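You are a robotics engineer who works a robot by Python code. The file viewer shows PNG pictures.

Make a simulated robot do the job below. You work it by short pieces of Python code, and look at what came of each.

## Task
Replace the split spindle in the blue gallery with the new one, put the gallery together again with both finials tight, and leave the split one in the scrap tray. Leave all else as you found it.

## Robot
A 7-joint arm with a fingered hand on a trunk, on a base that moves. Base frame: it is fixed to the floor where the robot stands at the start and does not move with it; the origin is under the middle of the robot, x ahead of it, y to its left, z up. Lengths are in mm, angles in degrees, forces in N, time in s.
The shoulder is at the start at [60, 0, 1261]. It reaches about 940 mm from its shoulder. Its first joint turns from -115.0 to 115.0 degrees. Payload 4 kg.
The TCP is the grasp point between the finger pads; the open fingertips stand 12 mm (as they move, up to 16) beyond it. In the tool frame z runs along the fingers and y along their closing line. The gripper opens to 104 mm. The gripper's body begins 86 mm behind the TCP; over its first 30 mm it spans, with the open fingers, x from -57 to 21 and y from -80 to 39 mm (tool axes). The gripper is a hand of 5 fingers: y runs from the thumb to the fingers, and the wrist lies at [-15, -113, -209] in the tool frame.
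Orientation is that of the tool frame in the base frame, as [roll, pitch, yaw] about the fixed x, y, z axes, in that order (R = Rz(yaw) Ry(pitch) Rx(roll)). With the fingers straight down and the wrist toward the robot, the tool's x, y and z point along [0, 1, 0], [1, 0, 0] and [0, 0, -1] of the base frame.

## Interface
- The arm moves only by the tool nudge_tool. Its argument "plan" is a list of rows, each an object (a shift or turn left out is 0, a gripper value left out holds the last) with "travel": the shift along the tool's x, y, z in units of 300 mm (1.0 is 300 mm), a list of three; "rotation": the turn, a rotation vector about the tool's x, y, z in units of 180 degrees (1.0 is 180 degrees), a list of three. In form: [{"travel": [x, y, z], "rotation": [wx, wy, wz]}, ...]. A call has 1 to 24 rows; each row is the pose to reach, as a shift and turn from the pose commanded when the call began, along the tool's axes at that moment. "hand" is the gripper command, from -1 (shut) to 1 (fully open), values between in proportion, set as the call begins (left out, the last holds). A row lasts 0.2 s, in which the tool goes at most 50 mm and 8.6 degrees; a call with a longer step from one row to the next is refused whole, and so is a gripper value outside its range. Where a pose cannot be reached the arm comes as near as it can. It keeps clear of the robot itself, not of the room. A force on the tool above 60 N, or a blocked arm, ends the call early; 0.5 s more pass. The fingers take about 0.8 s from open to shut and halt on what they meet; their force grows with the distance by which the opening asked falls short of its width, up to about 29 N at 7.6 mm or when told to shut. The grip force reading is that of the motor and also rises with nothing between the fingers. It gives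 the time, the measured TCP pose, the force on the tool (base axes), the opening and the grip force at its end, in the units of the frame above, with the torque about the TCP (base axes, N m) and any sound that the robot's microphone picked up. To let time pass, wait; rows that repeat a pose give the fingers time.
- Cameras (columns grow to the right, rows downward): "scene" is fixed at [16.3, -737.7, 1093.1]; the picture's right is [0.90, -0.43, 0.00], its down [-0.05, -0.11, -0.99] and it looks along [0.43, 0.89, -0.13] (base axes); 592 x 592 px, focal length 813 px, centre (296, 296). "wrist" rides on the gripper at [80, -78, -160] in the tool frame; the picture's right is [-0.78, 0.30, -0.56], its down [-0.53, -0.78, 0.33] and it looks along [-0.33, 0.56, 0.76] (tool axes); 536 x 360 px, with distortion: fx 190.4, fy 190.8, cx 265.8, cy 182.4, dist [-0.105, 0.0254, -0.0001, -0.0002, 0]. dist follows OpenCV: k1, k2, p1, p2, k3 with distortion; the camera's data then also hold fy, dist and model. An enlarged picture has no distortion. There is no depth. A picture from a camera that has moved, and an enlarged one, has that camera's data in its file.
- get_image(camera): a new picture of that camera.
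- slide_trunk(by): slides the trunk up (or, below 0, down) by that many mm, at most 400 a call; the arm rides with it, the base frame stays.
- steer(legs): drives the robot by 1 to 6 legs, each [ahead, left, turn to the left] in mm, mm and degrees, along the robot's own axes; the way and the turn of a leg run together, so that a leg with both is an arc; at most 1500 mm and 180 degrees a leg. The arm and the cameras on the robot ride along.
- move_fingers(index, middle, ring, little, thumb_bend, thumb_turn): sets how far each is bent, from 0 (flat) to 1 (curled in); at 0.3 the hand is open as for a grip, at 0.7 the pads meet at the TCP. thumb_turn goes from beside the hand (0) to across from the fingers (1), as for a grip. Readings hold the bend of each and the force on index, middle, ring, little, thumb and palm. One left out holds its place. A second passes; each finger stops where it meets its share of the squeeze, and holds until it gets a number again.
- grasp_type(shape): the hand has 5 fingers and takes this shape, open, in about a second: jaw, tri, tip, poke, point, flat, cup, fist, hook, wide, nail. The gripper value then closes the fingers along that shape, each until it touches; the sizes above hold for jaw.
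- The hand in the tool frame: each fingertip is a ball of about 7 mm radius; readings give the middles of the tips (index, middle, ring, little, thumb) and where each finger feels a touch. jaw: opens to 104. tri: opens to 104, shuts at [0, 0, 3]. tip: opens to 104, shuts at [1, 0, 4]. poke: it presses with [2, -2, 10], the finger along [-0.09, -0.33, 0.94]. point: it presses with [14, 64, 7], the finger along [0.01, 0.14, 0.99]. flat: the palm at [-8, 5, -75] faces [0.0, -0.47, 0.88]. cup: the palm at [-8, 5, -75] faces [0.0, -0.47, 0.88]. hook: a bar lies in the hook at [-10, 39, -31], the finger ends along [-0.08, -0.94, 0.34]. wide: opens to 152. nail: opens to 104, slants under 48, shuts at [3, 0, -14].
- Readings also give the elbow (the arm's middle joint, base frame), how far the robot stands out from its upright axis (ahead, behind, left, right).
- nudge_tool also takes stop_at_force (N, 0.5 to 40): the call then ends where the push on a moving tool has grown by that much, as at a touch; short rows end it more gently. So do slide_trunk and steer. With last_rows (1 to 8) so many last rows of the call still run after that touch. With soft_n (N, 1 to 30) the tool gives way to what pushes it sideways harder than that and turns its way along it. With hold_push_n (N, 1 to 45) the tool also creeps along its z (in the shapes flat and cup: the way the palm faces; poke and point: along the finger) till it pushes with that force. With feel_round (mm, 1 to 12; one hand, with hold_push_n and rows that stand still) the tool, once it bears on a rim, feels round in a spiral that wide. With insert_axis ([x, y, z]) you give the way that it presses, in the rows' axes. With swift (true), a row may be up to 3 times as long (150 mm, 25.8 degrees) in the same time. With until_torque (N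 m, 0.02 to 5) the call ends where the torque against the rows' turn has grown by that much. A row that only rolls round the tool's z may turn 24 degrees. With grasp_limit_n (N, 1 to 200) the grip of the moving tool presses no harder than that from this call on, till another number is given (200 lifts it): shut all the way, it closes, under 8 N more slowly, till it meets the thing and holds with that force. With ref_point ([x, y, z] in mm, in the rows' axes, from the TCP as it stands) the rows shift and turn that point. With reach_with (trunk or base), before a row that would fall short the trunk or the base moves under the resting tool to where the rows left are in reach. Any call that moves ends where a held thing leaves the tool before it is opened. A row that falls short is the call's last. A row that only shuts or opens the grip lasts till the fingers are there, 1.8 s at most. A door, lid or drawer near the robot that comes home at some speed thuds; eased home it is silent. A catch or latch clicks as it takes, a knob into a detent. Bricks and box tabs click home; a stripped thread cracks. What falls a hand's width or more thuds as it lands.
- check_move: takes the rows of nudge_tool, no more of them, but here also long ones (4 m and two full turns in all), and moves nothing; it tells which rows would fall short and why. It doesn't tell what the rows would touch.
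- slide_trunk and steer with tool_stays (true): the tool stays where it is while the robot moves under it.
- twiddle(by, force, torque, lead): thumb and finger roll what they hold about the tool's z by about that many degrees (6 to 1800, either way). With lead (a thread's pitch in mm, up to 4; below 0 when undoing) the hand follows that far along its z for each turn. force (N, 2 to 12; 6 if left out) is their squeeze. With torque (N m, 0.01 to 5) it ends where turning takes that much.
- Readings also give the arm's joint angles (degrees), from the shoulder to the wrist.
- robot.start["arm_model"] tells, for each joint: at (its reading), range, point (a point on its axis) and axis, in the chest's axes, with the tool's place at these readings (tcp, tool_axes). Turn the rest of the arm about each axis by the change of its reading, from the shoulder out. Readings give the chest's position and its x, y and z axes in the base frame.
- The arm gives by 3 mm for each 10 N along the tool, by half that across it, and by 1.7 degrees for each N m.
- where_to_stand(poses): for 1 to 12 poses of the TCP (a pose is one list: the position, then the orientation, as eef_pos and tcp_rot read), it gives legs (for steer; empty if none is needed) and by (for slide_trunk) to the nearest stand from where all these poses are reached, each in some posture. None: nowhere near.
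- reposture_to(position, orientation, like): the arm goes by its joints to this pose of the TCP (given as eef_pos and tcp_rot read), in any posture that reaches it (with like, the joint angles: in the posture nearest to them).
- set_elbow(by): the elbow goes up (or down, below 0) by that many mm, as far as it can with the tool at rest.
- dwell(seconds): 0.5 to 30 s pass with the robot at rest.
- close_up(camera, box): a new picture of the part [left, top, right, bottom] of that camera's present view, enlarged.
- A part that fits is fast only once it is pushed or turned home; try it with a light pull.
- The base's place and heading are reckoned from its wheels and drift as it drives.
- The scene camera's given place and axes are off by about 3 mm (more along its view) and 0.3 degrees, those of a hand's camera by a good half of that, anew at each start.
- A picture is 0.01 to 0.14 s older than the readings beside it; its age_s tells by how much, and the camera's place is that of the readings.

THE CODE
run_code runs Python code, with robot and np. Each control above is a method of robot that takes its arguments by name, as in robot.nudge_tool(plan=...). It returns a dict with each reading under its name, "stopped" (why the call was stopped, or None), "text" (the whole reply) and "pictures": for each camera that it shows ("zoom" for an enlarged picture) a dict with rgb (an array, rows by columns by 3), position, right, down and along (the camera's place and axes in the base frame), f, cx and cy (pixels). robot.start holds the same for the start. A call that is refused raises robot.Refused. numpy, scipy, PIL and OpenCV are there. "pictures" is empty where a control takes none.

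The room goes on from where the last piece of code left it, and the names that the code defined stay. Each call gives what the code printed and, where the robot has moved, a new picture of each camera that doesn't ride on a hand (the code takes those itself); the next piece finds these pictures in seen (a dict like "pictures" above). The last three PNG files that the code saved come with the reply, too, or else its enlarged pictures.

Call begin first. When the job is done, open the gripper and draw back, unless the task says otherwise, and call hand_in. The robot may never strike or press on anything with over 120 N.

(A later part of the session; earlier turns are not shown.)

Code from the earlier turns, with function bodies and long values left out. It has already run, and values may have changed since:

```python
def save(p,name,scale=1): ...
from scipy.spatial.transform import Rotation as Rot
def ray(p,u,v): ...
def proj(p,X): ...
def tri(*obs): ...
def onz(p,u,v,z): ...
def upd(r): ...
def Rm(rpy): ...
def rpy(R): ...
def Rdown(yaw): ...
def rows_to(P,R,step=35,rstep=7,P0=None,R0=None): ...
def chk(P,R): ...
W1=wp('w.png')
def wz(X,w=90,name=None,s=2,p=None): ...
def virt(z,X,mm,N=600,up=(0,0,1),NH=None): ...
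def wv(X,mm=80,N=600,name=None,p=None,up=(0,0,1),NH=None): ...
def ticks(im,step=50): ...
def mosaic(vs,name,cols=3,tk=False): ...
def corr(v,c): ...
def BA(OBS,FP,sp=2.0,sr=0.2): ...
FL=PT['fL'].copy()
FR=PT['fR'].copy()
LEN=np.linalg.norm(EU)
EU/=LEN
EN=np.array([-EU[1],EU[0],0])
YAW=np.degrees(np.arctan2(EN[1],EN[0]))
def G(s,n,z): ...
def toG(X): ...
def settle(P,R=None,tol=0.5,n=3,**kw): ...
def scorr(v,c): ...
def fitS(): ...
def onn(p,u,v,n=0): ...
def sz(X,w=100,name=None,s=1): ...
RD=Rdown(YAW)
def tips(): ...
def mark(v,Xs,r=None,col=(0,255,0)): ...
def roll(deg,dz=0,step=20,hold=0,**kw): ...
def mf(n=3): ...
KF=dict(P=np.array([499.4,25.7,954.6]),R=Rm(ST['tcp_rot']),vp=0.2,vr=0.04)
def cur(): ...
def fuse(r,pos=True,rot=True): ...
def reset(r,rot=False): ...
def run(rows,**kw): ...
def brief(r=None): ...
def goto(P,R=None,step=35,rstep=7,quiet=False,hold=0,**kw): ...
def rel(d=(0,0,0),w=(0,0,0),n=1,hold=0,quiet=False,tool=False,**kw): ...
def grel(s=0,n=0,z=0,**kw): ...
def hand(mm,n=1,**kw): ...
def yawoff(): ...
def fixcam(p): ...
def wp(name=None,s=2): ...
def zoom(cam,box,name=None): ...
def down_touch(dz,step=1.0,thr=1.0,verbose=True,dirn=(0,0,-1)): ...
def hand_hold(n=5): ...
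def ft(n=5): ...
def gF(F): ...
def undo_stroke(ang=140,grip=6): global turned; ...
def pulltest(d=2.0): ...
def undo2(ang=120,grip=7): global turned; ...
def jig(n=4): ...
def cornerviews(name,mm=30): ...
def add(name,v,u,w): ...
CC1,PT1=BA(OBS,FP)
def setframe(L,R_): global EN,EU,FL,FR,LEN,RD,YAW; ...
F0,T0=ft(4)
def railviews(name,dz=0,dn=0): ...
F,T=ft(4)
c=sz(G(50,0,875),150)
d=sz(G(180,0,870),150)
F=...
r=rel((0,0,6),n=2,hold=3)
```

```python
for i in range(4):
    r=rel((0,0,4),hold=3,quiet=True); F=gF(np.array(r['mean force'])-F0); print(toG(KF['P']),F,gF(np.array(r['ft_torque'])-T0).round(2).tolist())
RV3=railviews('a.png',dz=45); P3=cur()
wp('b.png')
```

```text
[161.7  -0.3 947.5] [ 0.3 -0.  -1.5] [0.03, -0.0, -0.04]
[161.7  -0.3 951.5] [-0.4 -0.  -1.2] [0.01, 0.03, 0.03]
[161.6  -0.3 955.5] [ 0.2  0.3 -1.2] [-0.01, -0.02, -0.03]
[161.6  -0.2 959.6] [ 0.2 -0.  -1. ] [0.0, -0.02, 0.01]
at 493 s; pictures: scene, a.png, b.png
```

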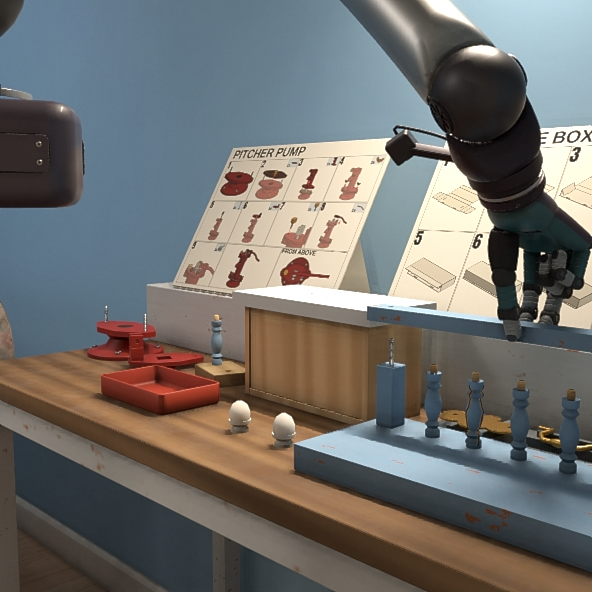

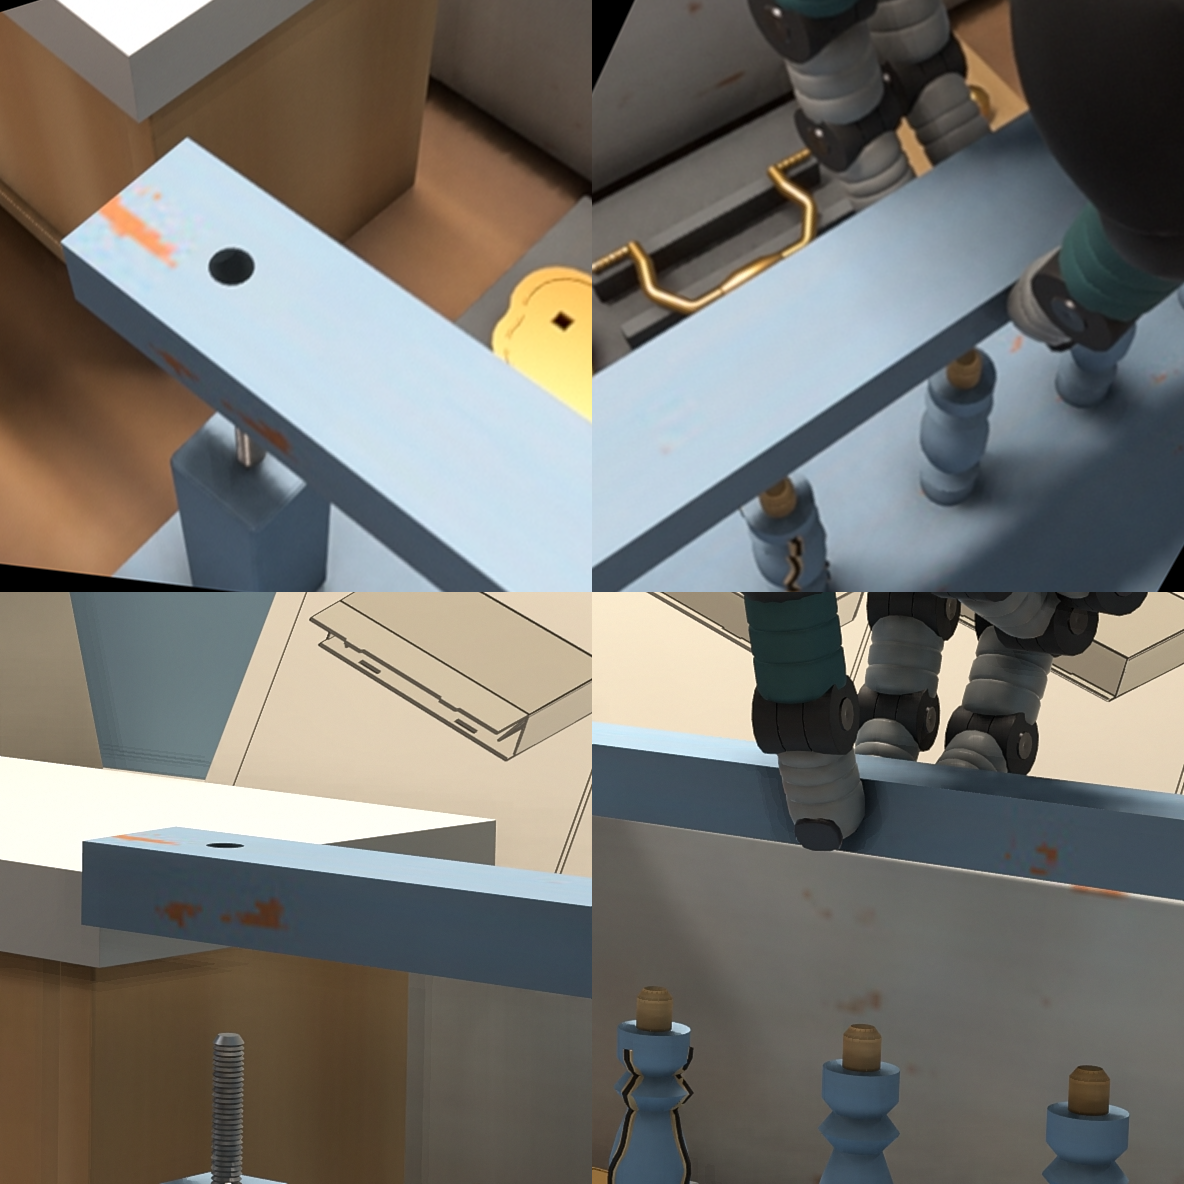

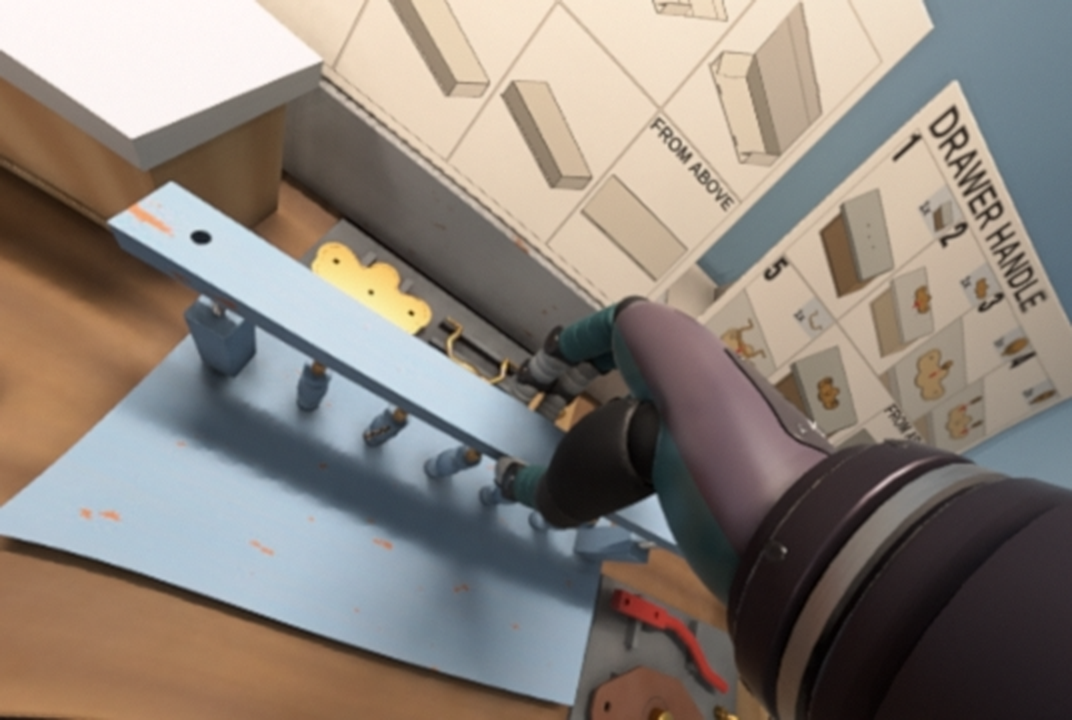

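```python
RR3=wv(G(LEN-5,0,930),90,592,'a.png')
goto(G(LEN/2,-85,960),RD,step=12)
goto(G(LEN/2,-85,850),RD,step=12); jig(2)
print(down_touch(14,1.0,1.6))
p=wp('b.png')
```

```text
t 494.7 G [161.7 -84.9 960. ] read [162.  -84.4 960.2] rot [-180.     0.   108.7] F [0.4, 0.1, -0.7] T [0.0, 0.02, -0.01] open 23.1 gf 16.1 
t 497.3 G [161.8 -85.  850.1] read [162.2 -85.  850.8] rot [-180.     0.   108.7] F [0.7, -1.4, -1.1] T [-0.02, -0.01, -0.01] open 23.1 gf 16.0 
[162.  -85.3 849.3] [-0.12, -0.16, 0.41]
[162.  -85.3 848.3] [-0.06, 0.25, 0.42]
[162.  -85.3 847.3] [0.11, 0.02, -0.34]
[162.  -85.3 846.3] [0.35, -0.02, -0.07]
[162.  -85.3 845.3] [0.01, 0.15, 0.05]
[162.  -85.3 844.3] [0.09, -0.03, 0.08]
[162.  -85.3 843.3] [-0.01, -0.39, -0.09]
[162.  -85.3 842.3] [0.03, -0.33, -0.38]
[162.  -85.3 841.3] [-0.05, -0.1, 0.06]
[162.  -85.3 840.3] [0.12, -0.48, 1.76]
True
at 510 s; pictures: scene, a.png, b.png
```

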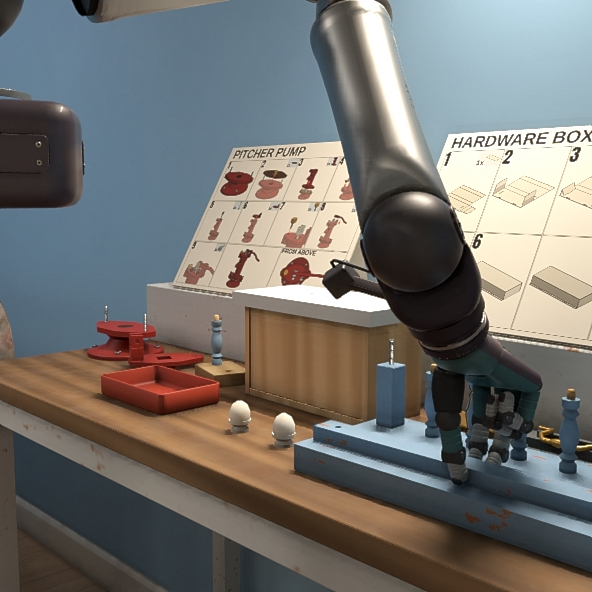

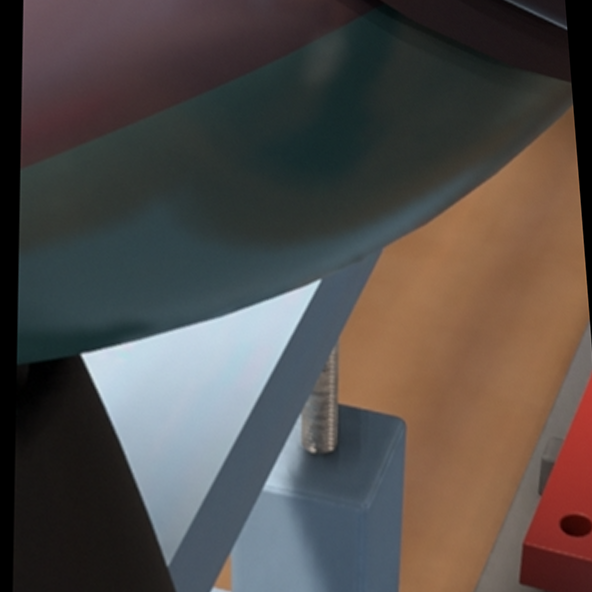

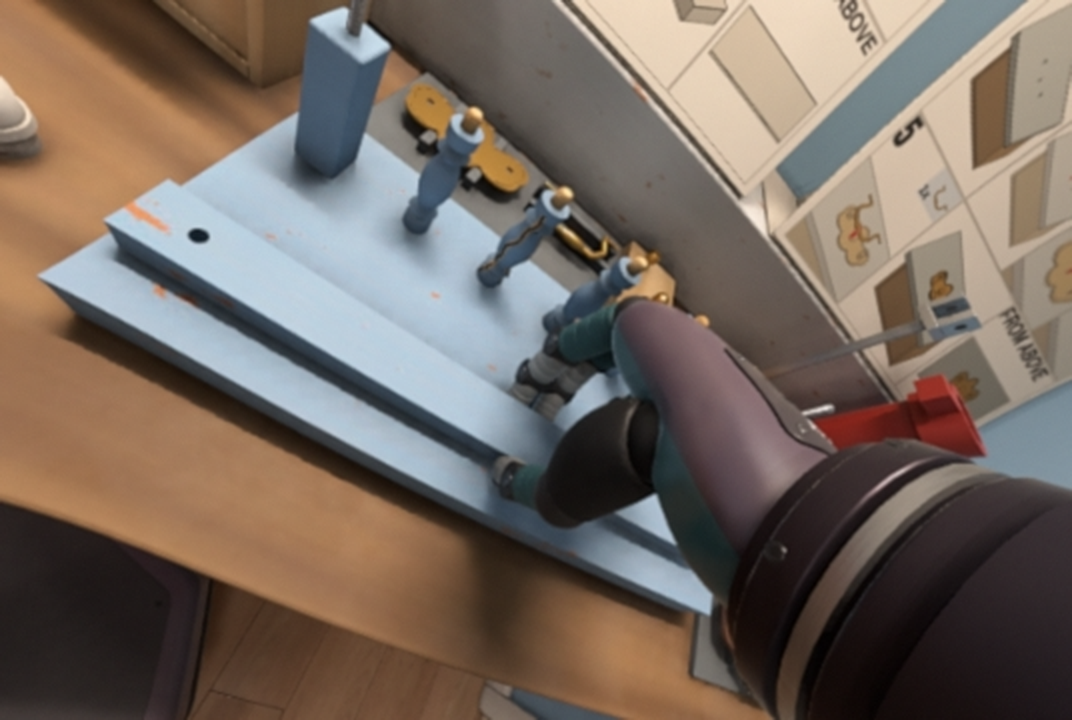

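```python
RAILP=cur(); RL0=railviews('c.png',dz=-70,dn=-85)
hand(33,2); hand(42,2)
RL1=wv(G(10,-85,845),90,592)
goto(G(LEN/2,-85,960),RD,step=15)
SP=[LEN/2+52.2*k for k in(-2,-1,0,1,2)]
def spviews(name,z=905,mm=30):
    p=wp(); vs=[wv(G(s,0,z),mm,300,p=p) for s in SP]+[wv(G(0,0,926),mm,300,p=p)]
    mosaic(vs,name,3,True); return vs
goto(G(200,-60,970),Rdown(YAW-10),quiet=True); jig(4); SV1=spviews('a.png')
goto(G(240,-40,970),Rdown(YAW+60),quiet=True); jig(4); SV2=spviews('b.png')
```

```text
t 514.1 G [162.  -85.1 959.7] read [163.1 -85.4 958.8] rot [-180.     0.   108.7] F [0.1, -0.5, -0.2] T [0.0, -0.02, -0.01] open 41.7 gf 0.1
at 523 s; pictures: scene, c.png, a.png, b.png
```

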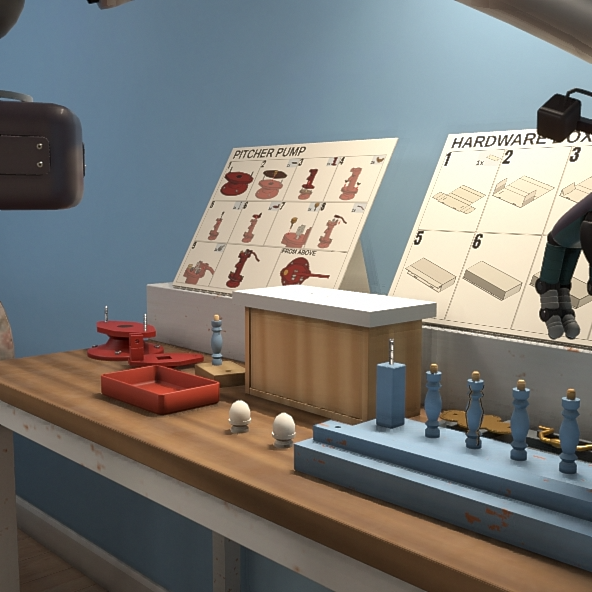

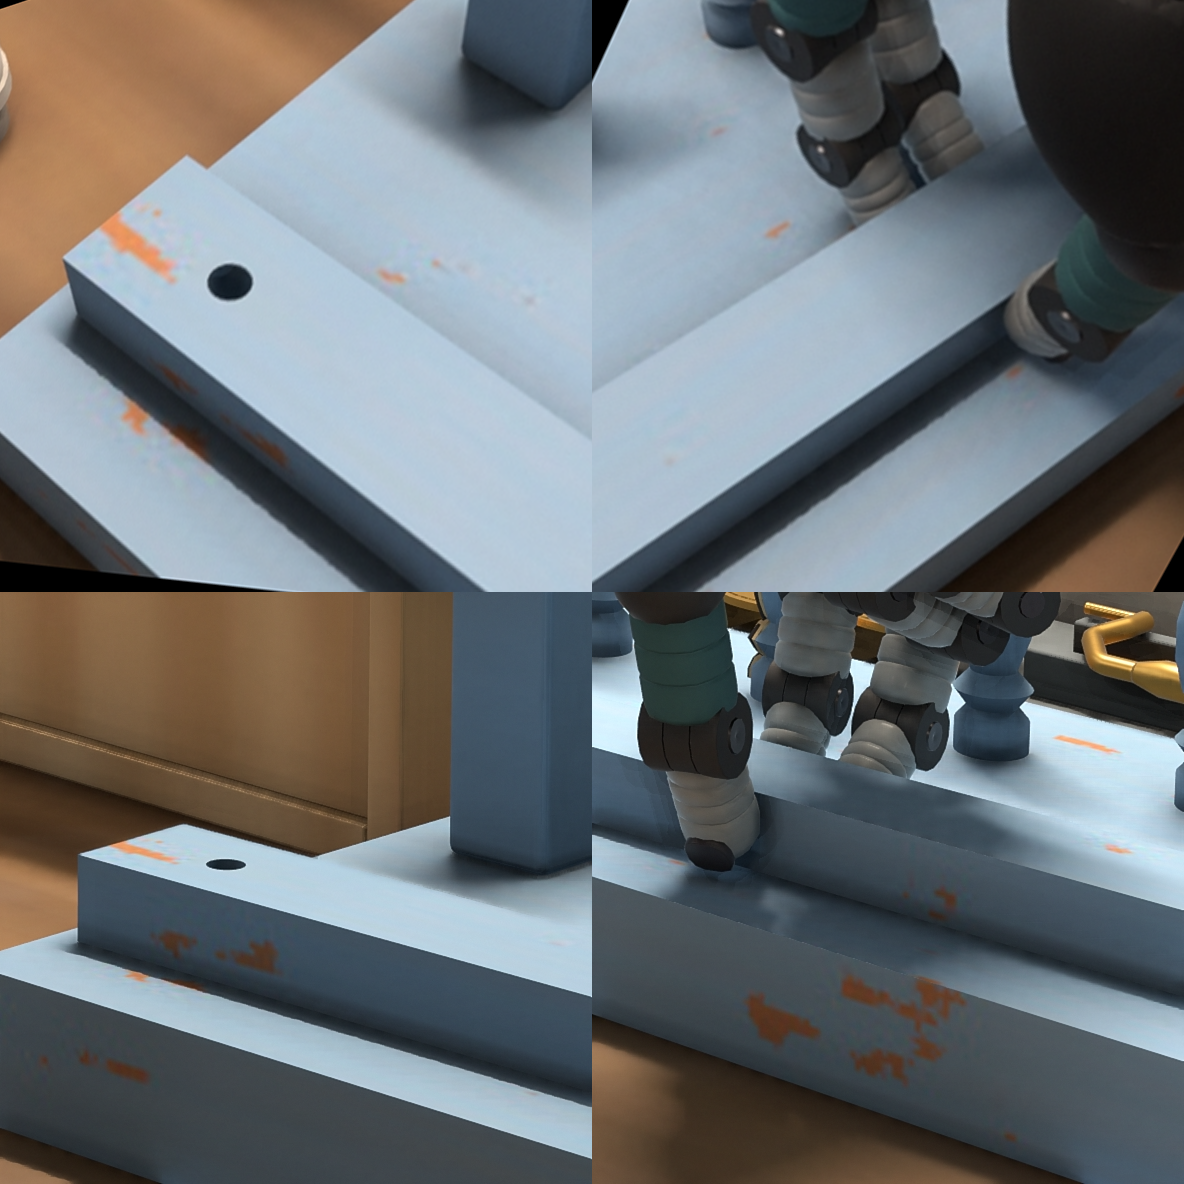

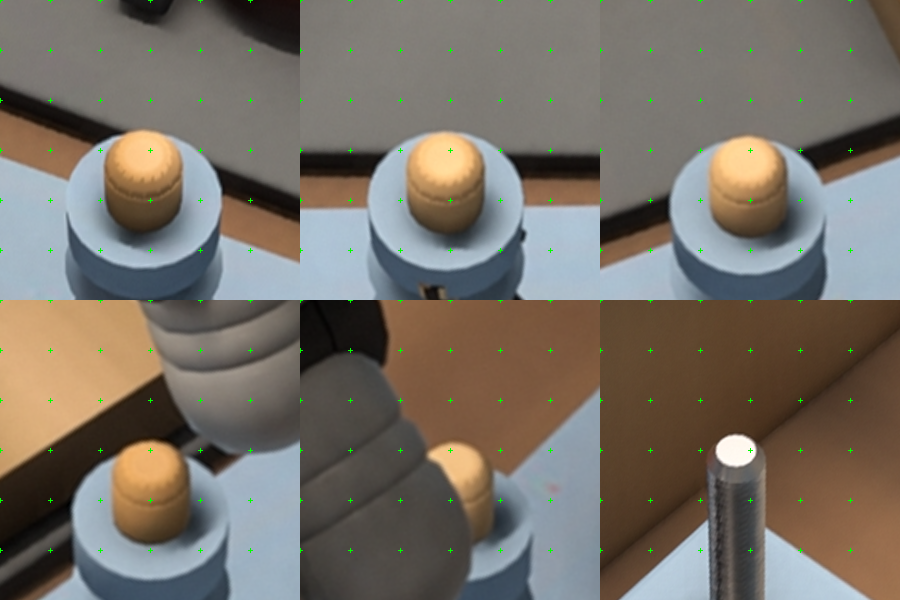

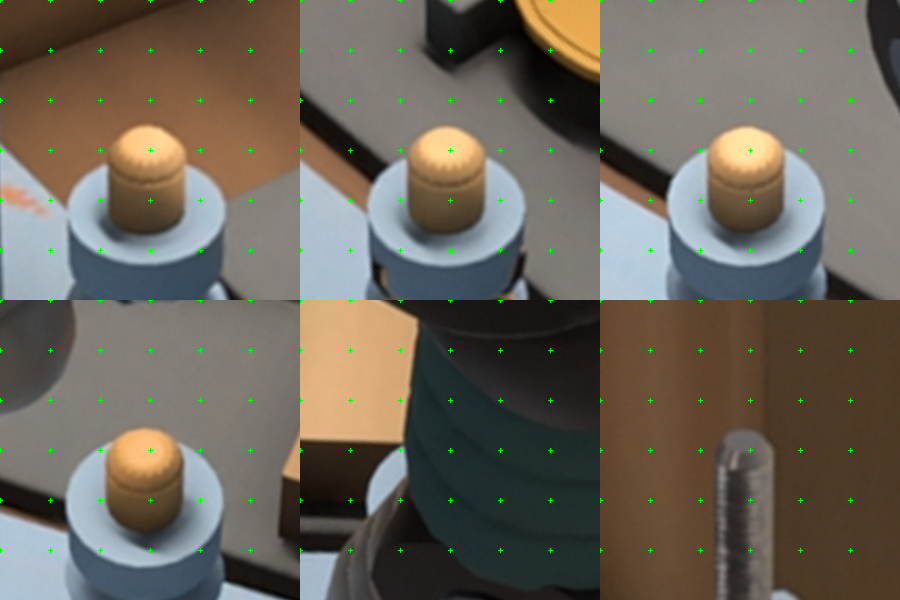

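```python
for i,(a1,b1) in enumerate([((144,199),(147,212)),((146,200),(147,209)),((148,206),(146,204)),((151,211),(145,201))]):
    X,e=tri((SV1[i],*a1),(SV2[i],*b1)); print(i+1,toG(X),np.round(e,2),SP[i])
X,e=tri((SV1[5],136,151),(SV2[5],143,141)); print('stud',toG(X),e)
S2=G(109.3,-0.3,0)
hand(36,2)
goto(S2+[0,0,950],RD); jig(4)
goto(S2+[0,0,896.5],RD,step=8,hold=2)
a_=sz(S2+[0,0,885],110); b_=wv(S2+[0,0,890],80,592)
mosaic([a_,b_],'a.png',2)
```

```text
1 [ 57.   -0.5 896.4] [0.4 0.4] 57.31215482703465
2 [109.1  -0.5 896. ] [0.4 0.4] 109.51215482703465
3 [161.2  -0.4 895.7] [0.5 0.5] 161.71215482703465
4 [213.4  -0.5 895.8] [0.3 0.3] 213.91215482703467
stud [ -0.7  -0.9 926.7] [0.4662491393976519, 0.4662491393977208]
t 527.7 G [108.7   0.3 949.7] read [107.6   1.3 949.2] rot [-179.9    0.   108.8] F [1.0, -0.6, -1.1] T [0.02, 0.0, 0.01] open 36.5 gf 0.0 
t 532.3 G [109.1  -0.3 896.7] read [108.1  -0.5 897.7] rot [180.   -0.  108.7] F [0.03, -0.12, -0.35] T [0.0, -0.04, -0.01] open 36.5 gf 0.0
at 532 s; pictures: scene, a.png
```

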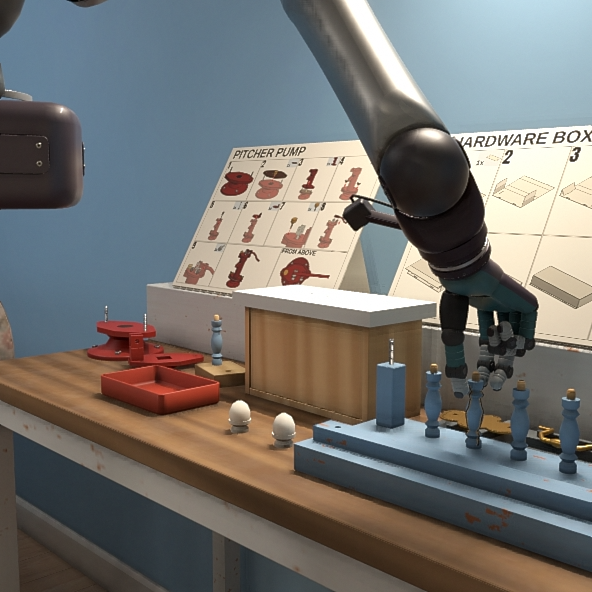

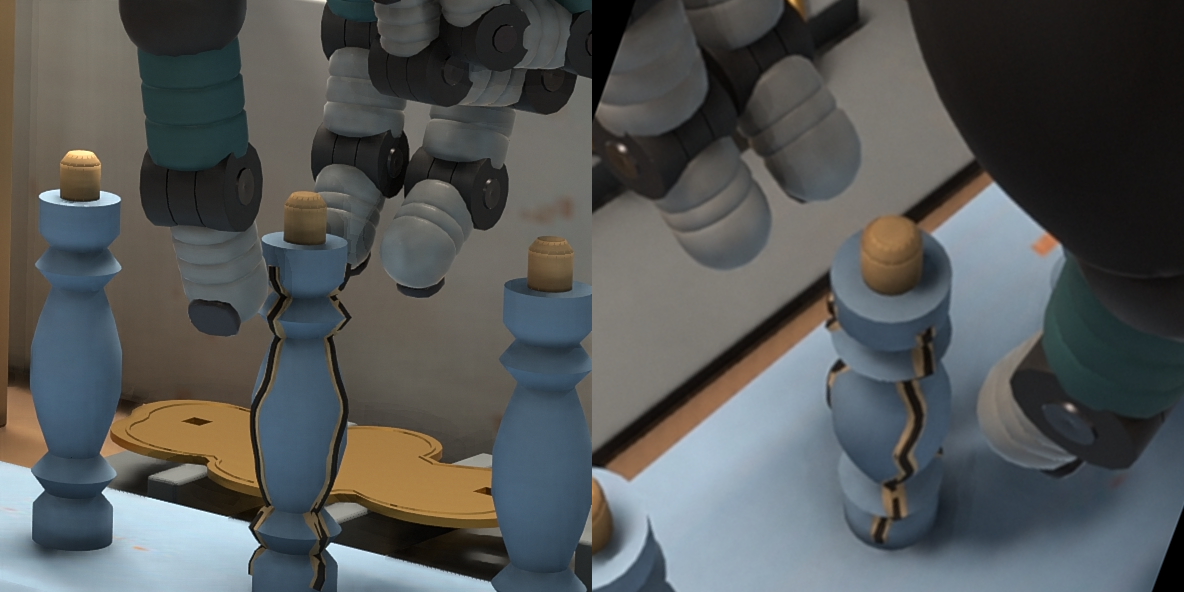

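```python
rel((0,0,-1.5),quiet=True)
F0,T0=ft(3)
r=hand(0,3,grasp_limit_n=7); print(r['fingertips'],r['touch'],r['opening'],r['finger forces'])
F,T=ft(3); print(gF(F-F0))
SPIN=cur()
def spv(name,z=865):
    a_=sz(S2+[0,0,z],120); b_=wv(S2+[0,0,z],80,592)
    mosaic([a_,b_],name,2); return a_,b_
SG0=spv('a.png')
for i in range(9):
    r=rel((0,0,2),hold=3,quiet=True); F=gF(np.array(r['mean force'])-F0); print(toG(KF['P']),F,r['opening'])
    if F[2]<-5: break
SG1=spv('b.png',870)
```

```text
[[8.8, 10.9, 4.3], [-8.9, 9.2, 3.7], [-24.6, -7.2, -60.9], [-36.8, -7.8, -66.1], [-0.5, -14.4, 3.2]] [[6.3, 6.3, 3.8], [-5.5, 6.2, 4.0], None, None, [1.0, -7.1, 3.1]] 9.5 [2.0, 2.7, 0.1, 0.0, 4.5, 0.0]
[-0.2 -0.3  0.1]
[109.1  -0.4 897.1] [ 0.2 -0.7  0.2] 9.6
[109.1  -0.4 899.2] [ 0.3 -0.1  0.1] 9.9
[109.3  -0.4 901.2] [-0.1  0.1  0.1] 10.0
[109.3  -0.5 903.2] [-0.2  0.1  0.1] 10.0
[109.3  -0.6 905.2] [-0.1 -0.3 -0.1] 10.0
[109.3  -0.7 907.2] [ 0.1 -0.3 -0.3] 10.0
[109.4  -0.7 909.2] [ 0.1  0.1 -0.1] 10.2
[109.3  -0.7 911.1] [ 0.2  0.1 -0.1] 8.9
[109.3  -0.6 913.1] [-0.1 -0.1 -0.1] 9.0
at 547 s; pictures: scene, a.png, b.png
```

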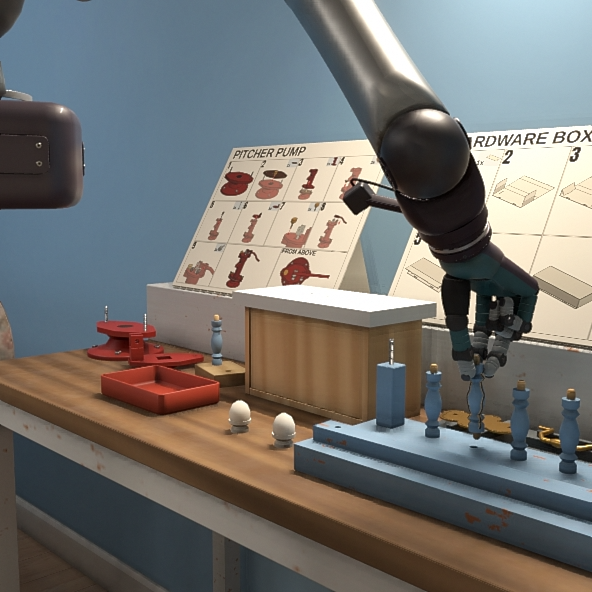

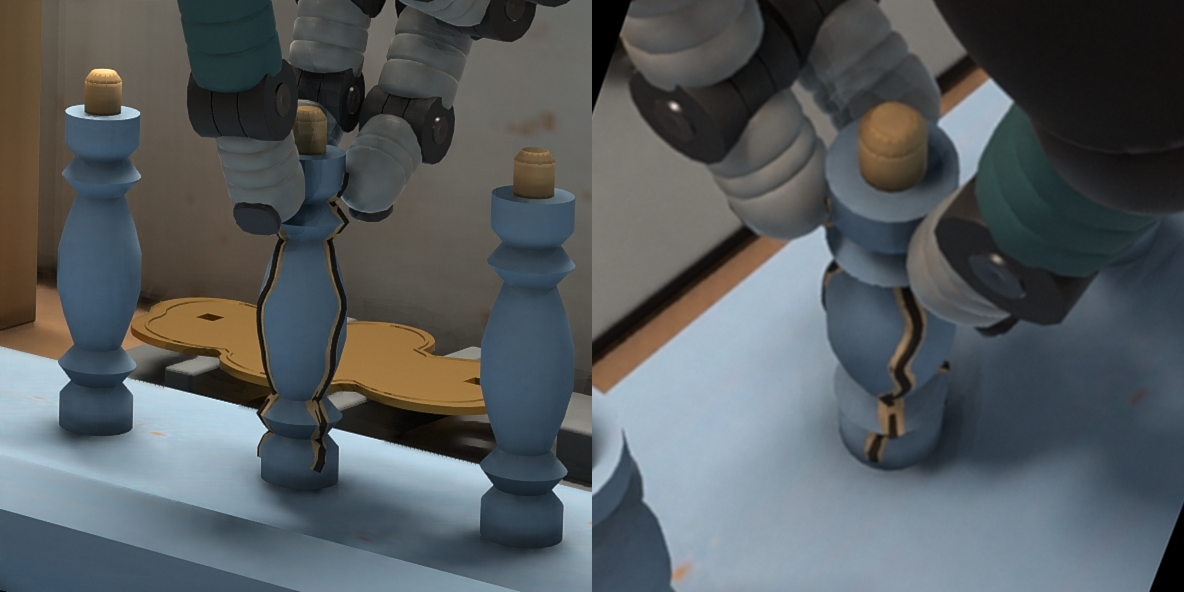

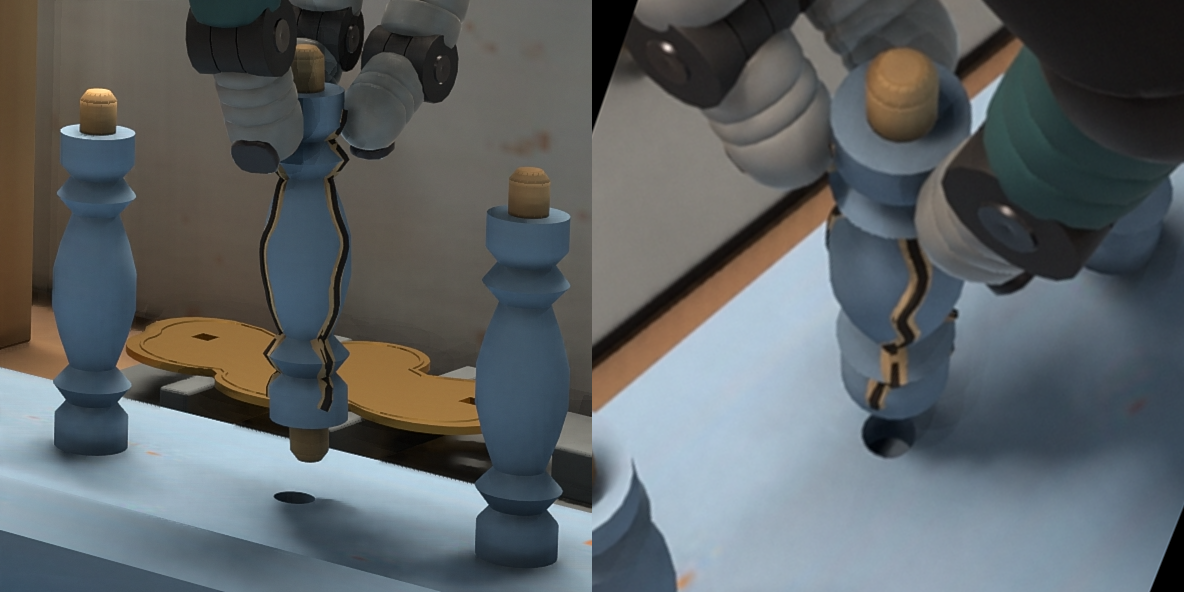

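```python
SG1P=cur()
goto(S2+[0,0,1030],RD,step=15)
goto(G(109,-80,1030),RD,step=20,quiet=True)
T0c=np.array([335,377,0.]); print(toG(T0c))
print(chk(T0c+[0,0,1000],RD))
goto(G(-200,-80,1030),RD,step=30,quiet=True)
goto(T0c+[0,0,1000],RD,step=25); jig(2)
WT=wp('b.png')
a_=sz(T0c+[0,0,860],200,'a.png')
```

```text
t 548.6 G [ 109.1   -0.5 1030.2] read [ 107.9   -1.5 1031.1] rot [180.    0.  108.7] F [0.2, 0.0, -0.7] T [0.01, 0.01, 0.02] open 10.1 gf 5.0 
[-387.3  -44.1    0. ]
every row is in reach
fingertips at the last pose, as now bent (base frame): [[342.0, 387.0, 995.0], [346.0, 370.0, 996.0], [338.0, 351.0, 1063.0], [341.0, 340.0, 1068.0], [321.0, 372.0, 996.0]]
t 555.1 G [-387.1  -45.3  999.1] read [-386.8  -46.7  998.1] rot [180.    0.  108.7] F [-0.7, -0.2, 0.2] T [-0.01, -0.01, 0.0] open 9.2 gf 5.0
at 556 s; pictures: scene, b.png, a.png
```

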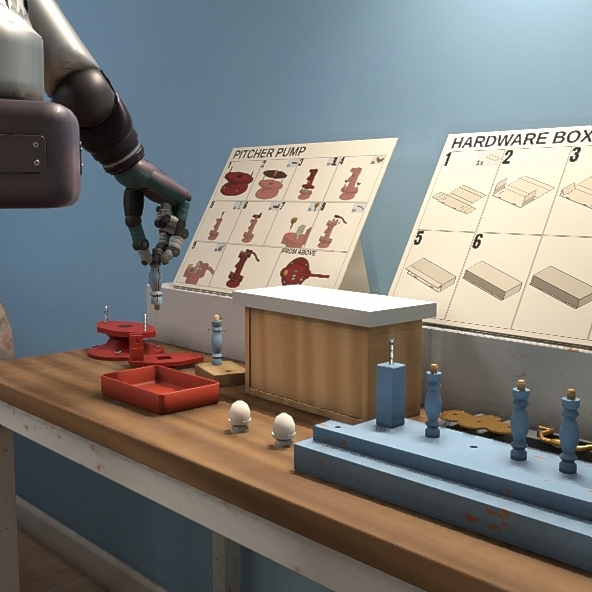

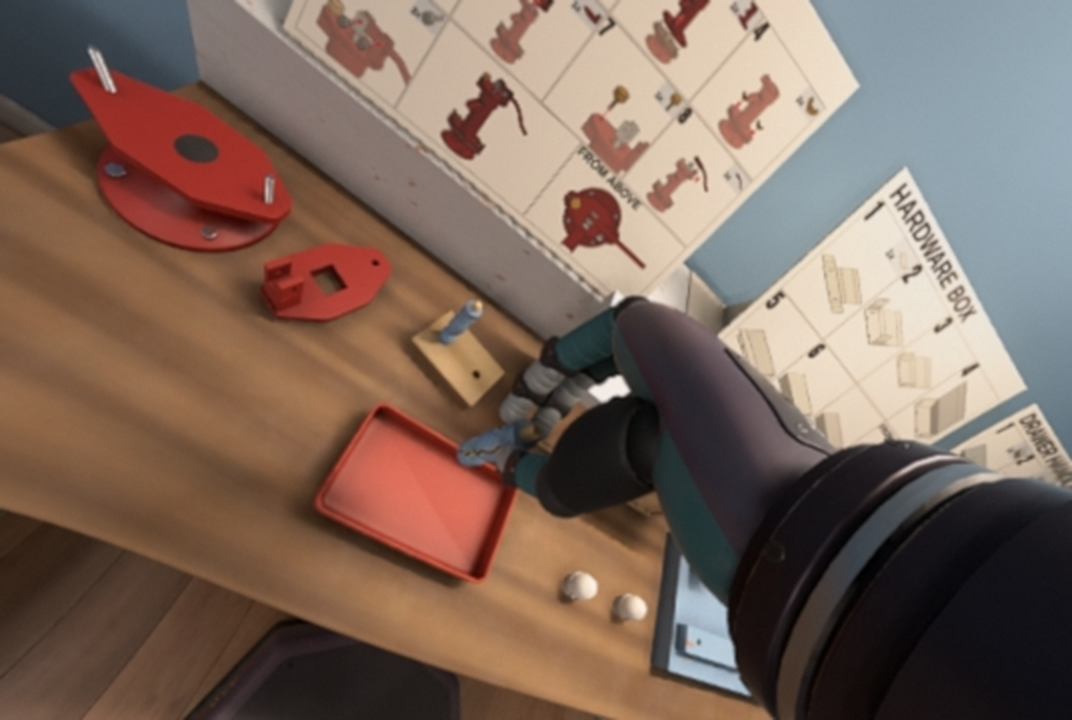

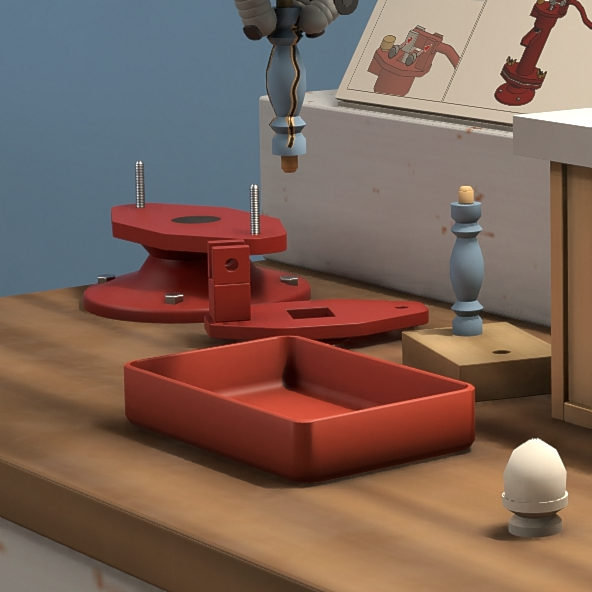

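```python
for nm,w_,s_ in [('FL',(314,505),(125,365)),('BL',(382,403),(290,336)),('FR',(480,583),(303,422))]:
    X,e=tri((WT,w_[0]/2,w_[1]/2),(a_,*s_)); print(nm,toG(X),np.round(e,1))
X,e=tri((WT,477/2,304/2),(a_,467,187)); print('new tip',toG(X),e); NEW=X
NV1=wv(NEW-[0,0,40],110,592); NS1=sz(NEW-[0,0,40],100)
mosaic([NV1,NS1],'a.png',2,True)
```

```text
FL [-447.8 -103.2  825.3] [0.1 0.1]
BL [-443.1   -8.7  826.6] [1.4 1.4]
FR [-293.4 -107.7  826.1] [0.5 0.5]
new tip [-421.7   89.2  895.3] [0.19986406798833742, 0.19986406798853368]
at 556 s; pictures: a.png
```

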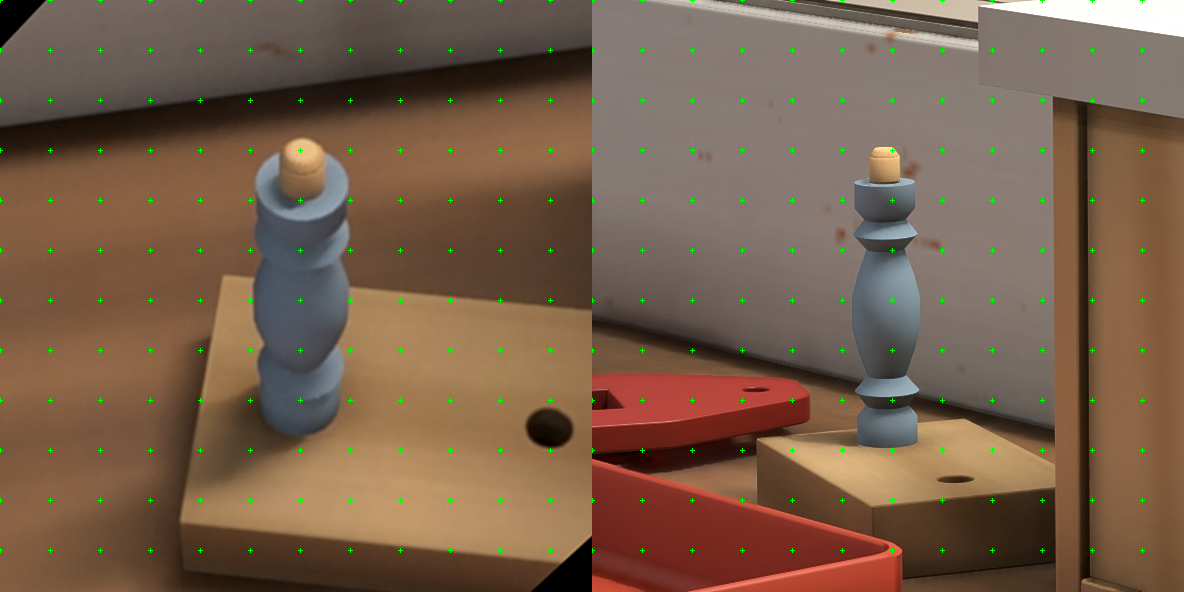

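```python
RL=Rot.from_rotvec(-50*EN,degrees=True).as_matrix()@RD
print(np.round([RL[:,2]@EU,RL[:,2]@EN,RL[2,2]],2).tolist())
PTR=G(-396,-58,0)
print(chk(PTR+[0,0,930],RL)); print(chk(PTR+[0,0,850],RL))
```

```text
[0.77, 0.0, -0.64]
every row is in reach
fingertips at the last pose, as now bent (base frame): [[329.0, 387.0, 922.0], [332.0, 375.0, 935.0], [305.0, 411.0, 991.0], [305.0, 407.0, 1004.0], [308.0, 374.0, 929.0]]
every row is in reach
fingertips at the last pose, as now bent (base frame): [[329.0, 387.0, 842.0], [332.0, 376.0, 855.0], [305.0, 411.0, 911.0], [305.0, 407.0, 924.0], [308.0, 374.0, 849.0]]
at 556 s; pictures: scene
```

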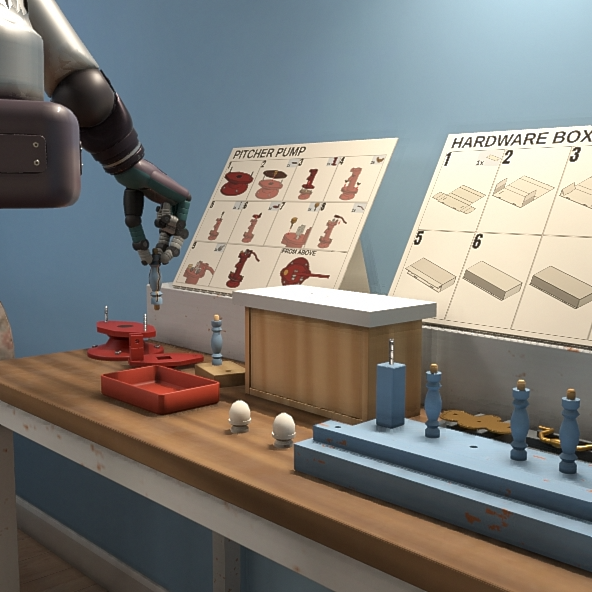

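```python
goto(PTR+[0,0,950],RL,step=20,rstep=5)
goto(PTR+[0,0,880],RL,step=12)
a_=sz(PTR+[0,0,880],260); b_=wp()
save(a_,'a.png'); save(b_,'b.png',1.5)
```

```text
t 559.3 G [-396.   -57.9  950.4] read [-396.   -57.5  951.6] rot [-180.    50.   108.8] F [0.0, 0.2, 0.0] T [-0.02, 0.01, -0.02] open 9.2 gf 4.7 
t 561.1 G [-396.   -57.6  880.4] read [-395.8  -56.5  881.5] rot [-180.    50.   108.8] F [-1.1, -0.1, 0.0] T [-0.03, 0.01, 0.03] open 9.2 gf 4.8
at 561 s; pictures: scene, a.png, b.png
```

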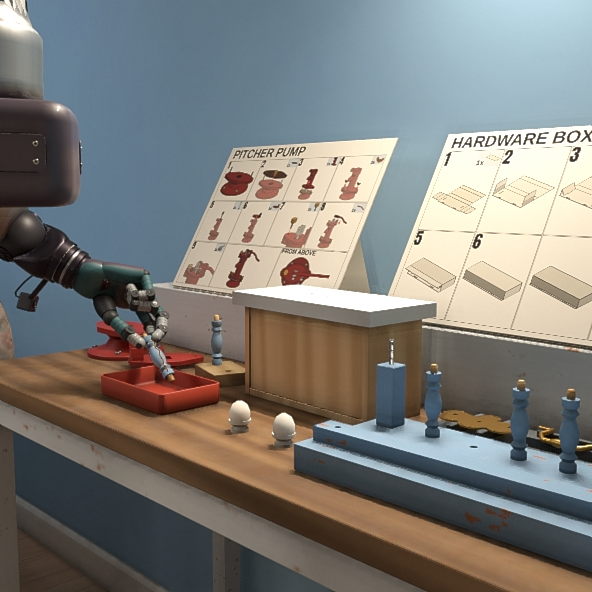

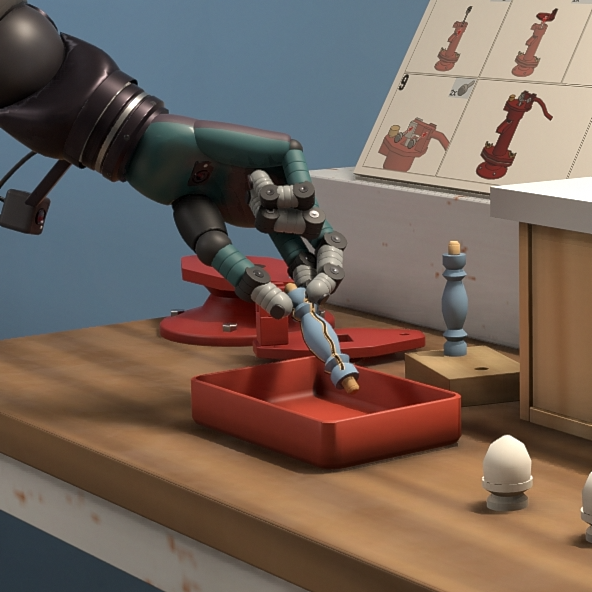

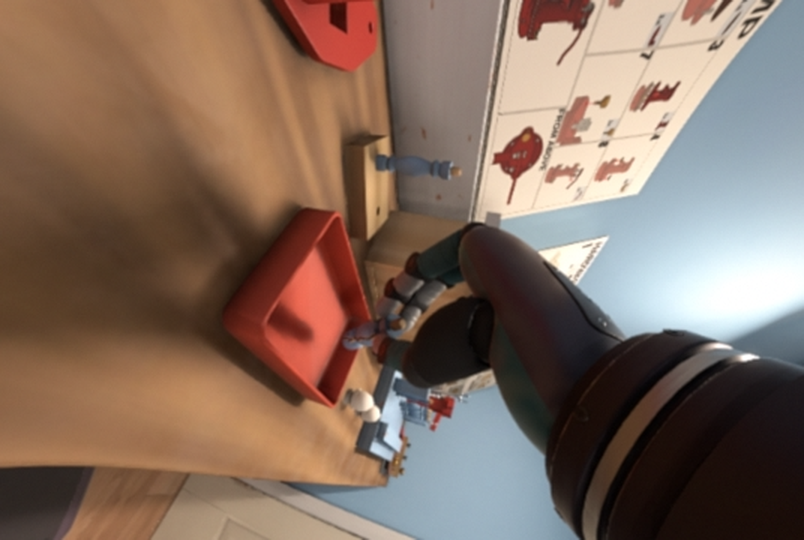

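```python
goto(PTR+[0,0,860],RL,step=8)
print(down_touch(20,2,0.9))
a_=sz(PTR+[0,0,840],150)
hand(18,2); hand(32,3)
b_=sz(PTR+[0,0,840],150)
goto(PTR+[0,0,960],RL,step=15)
goto(PTR+[0,0,1000],RD,step=20,rstep=6)
c_=wv(G(-369,-58,810),200,592)
mosaic([a_,b_,c_],'a.png',3)
```

```text
t 562.2 G [-396.   -58.   859.9] read [-396.   -57.8  859.5] rot [-180.    50.   108.7] F [0.5, 0.4, -1.3] T [-0.01, -0.01, -0.03] open 9.2 gf 4.5 
[-395.9  -57.8  857.9] [-0.47, -0.18, 0.01]
[-396.   -57.7  855.9] [-0.65, -0.39, 0.14]
[-396.1  -57.6  853.8] [-0.58, 0.15, 0.39]
[-396.1  -57.7  851.8] [-0.04, 0.11, 0.4]
[-396.   -57.7  849.9] [-0.53, 0.42, 0.71]
[-395.9  -57.7  848. ] [-0.22, 0.24, 0.72]
[-395.9  -57.7  845.9] [-0.39, 0.32, 0.85]
[-396.   -57.7  843.9] [-0.56, 0.21, 0.83]
[-395.8  -57.7  842. ] [-0.57, -0.01, 1.13]
True
t 576.6 G [-395.7  -58.   960. ] read [-394.   -58.1  960. ] rot [-180.    50.   108.7] F [-0.3, -0.3, 0.9] T [-0.02, -0.01, -0.02] open 30.9 gf 0.1 
t 578.9 G [-395.9  -57.7 1000.1] read [-395.8  -56.6 1000.4] rot [180.    0.  108.7] F [1.1, 0.0, -0.2] T [0.0, 0.03, 0.01] open 30.9 gf 0.1
at 579 s; pictures: scene, a.png
```

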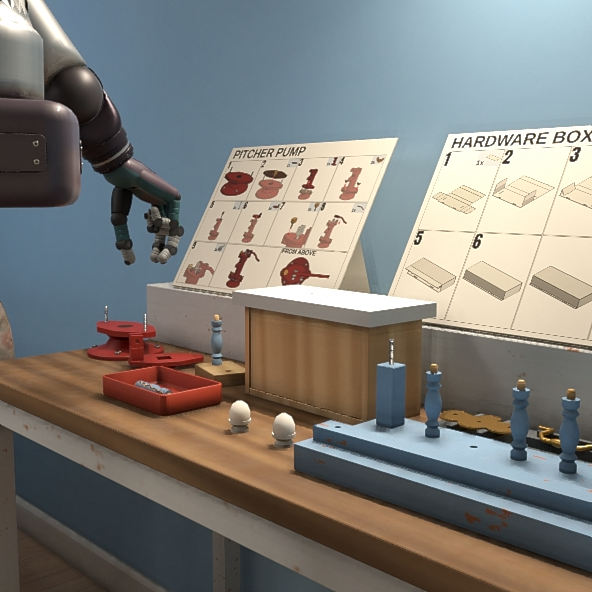

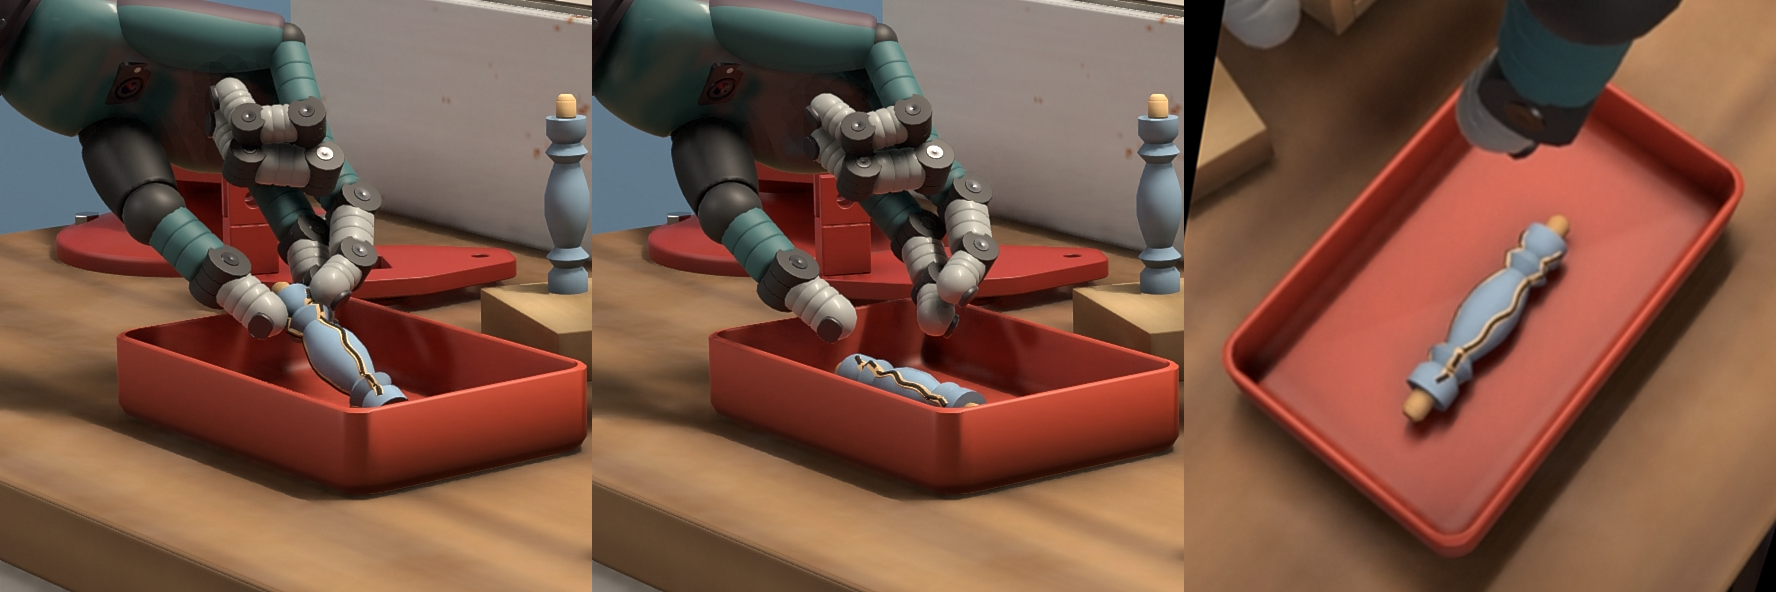

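```python
print('ledge foot',toG(onz(WT,400/2,222/2,800)),toG(onz(WT,520/2,318/2,800)))
X,e=tri((WT,603/2,388/2),(NS1,979-592,6)); print('drawer corner?',toG(X),e)
print(toG(onz(W1,135/2,53/2,949)),toG(onz(W1,247/2,22/2,949)))
hand(36,2)
goto(G(-422,70,980),Rdown(YAW+40),step=20); jig(4)
NV2=wv(NEW-[0,0,5],40,400)
goto(G(-422,85,980),Rdown(YAW-20),step=20); jig(4)
NV3=wv(NEW-[0,0,5],40,400)
mosaic([NV2,NV3],'a.png',2,True); wp('b.png',1.5)
```

```text
ledge foot [-531.4  200.6  800. ] [-348.   188.5  800. ]
drawer corner? [-316.6   39.4  952.4] [7.020973527157635, 7.020973527157706]
[-322.6   44.1  949. ] [-317.1  160.8  949. ]
t 581.7 G [-421.6   70.5  980.2] read [-420.9   71.4  980.5] rot [180.    0.  148.7] F [-0.8, 0.2, -0.3] T [0.0, -0.02, 0.02] open 34.4 gf 0.0 
t 587.4 G [-421.9   84.9  980.2] read [-421.3   84.4  981. ] rot [179.9  -0.1  88.7] F [0.1, 0.1, 0.2] T [0.01, 0.06, -0.03] open 34.4 gf 0.1
at 590 s; pictures: scene, a.png, b.png
```

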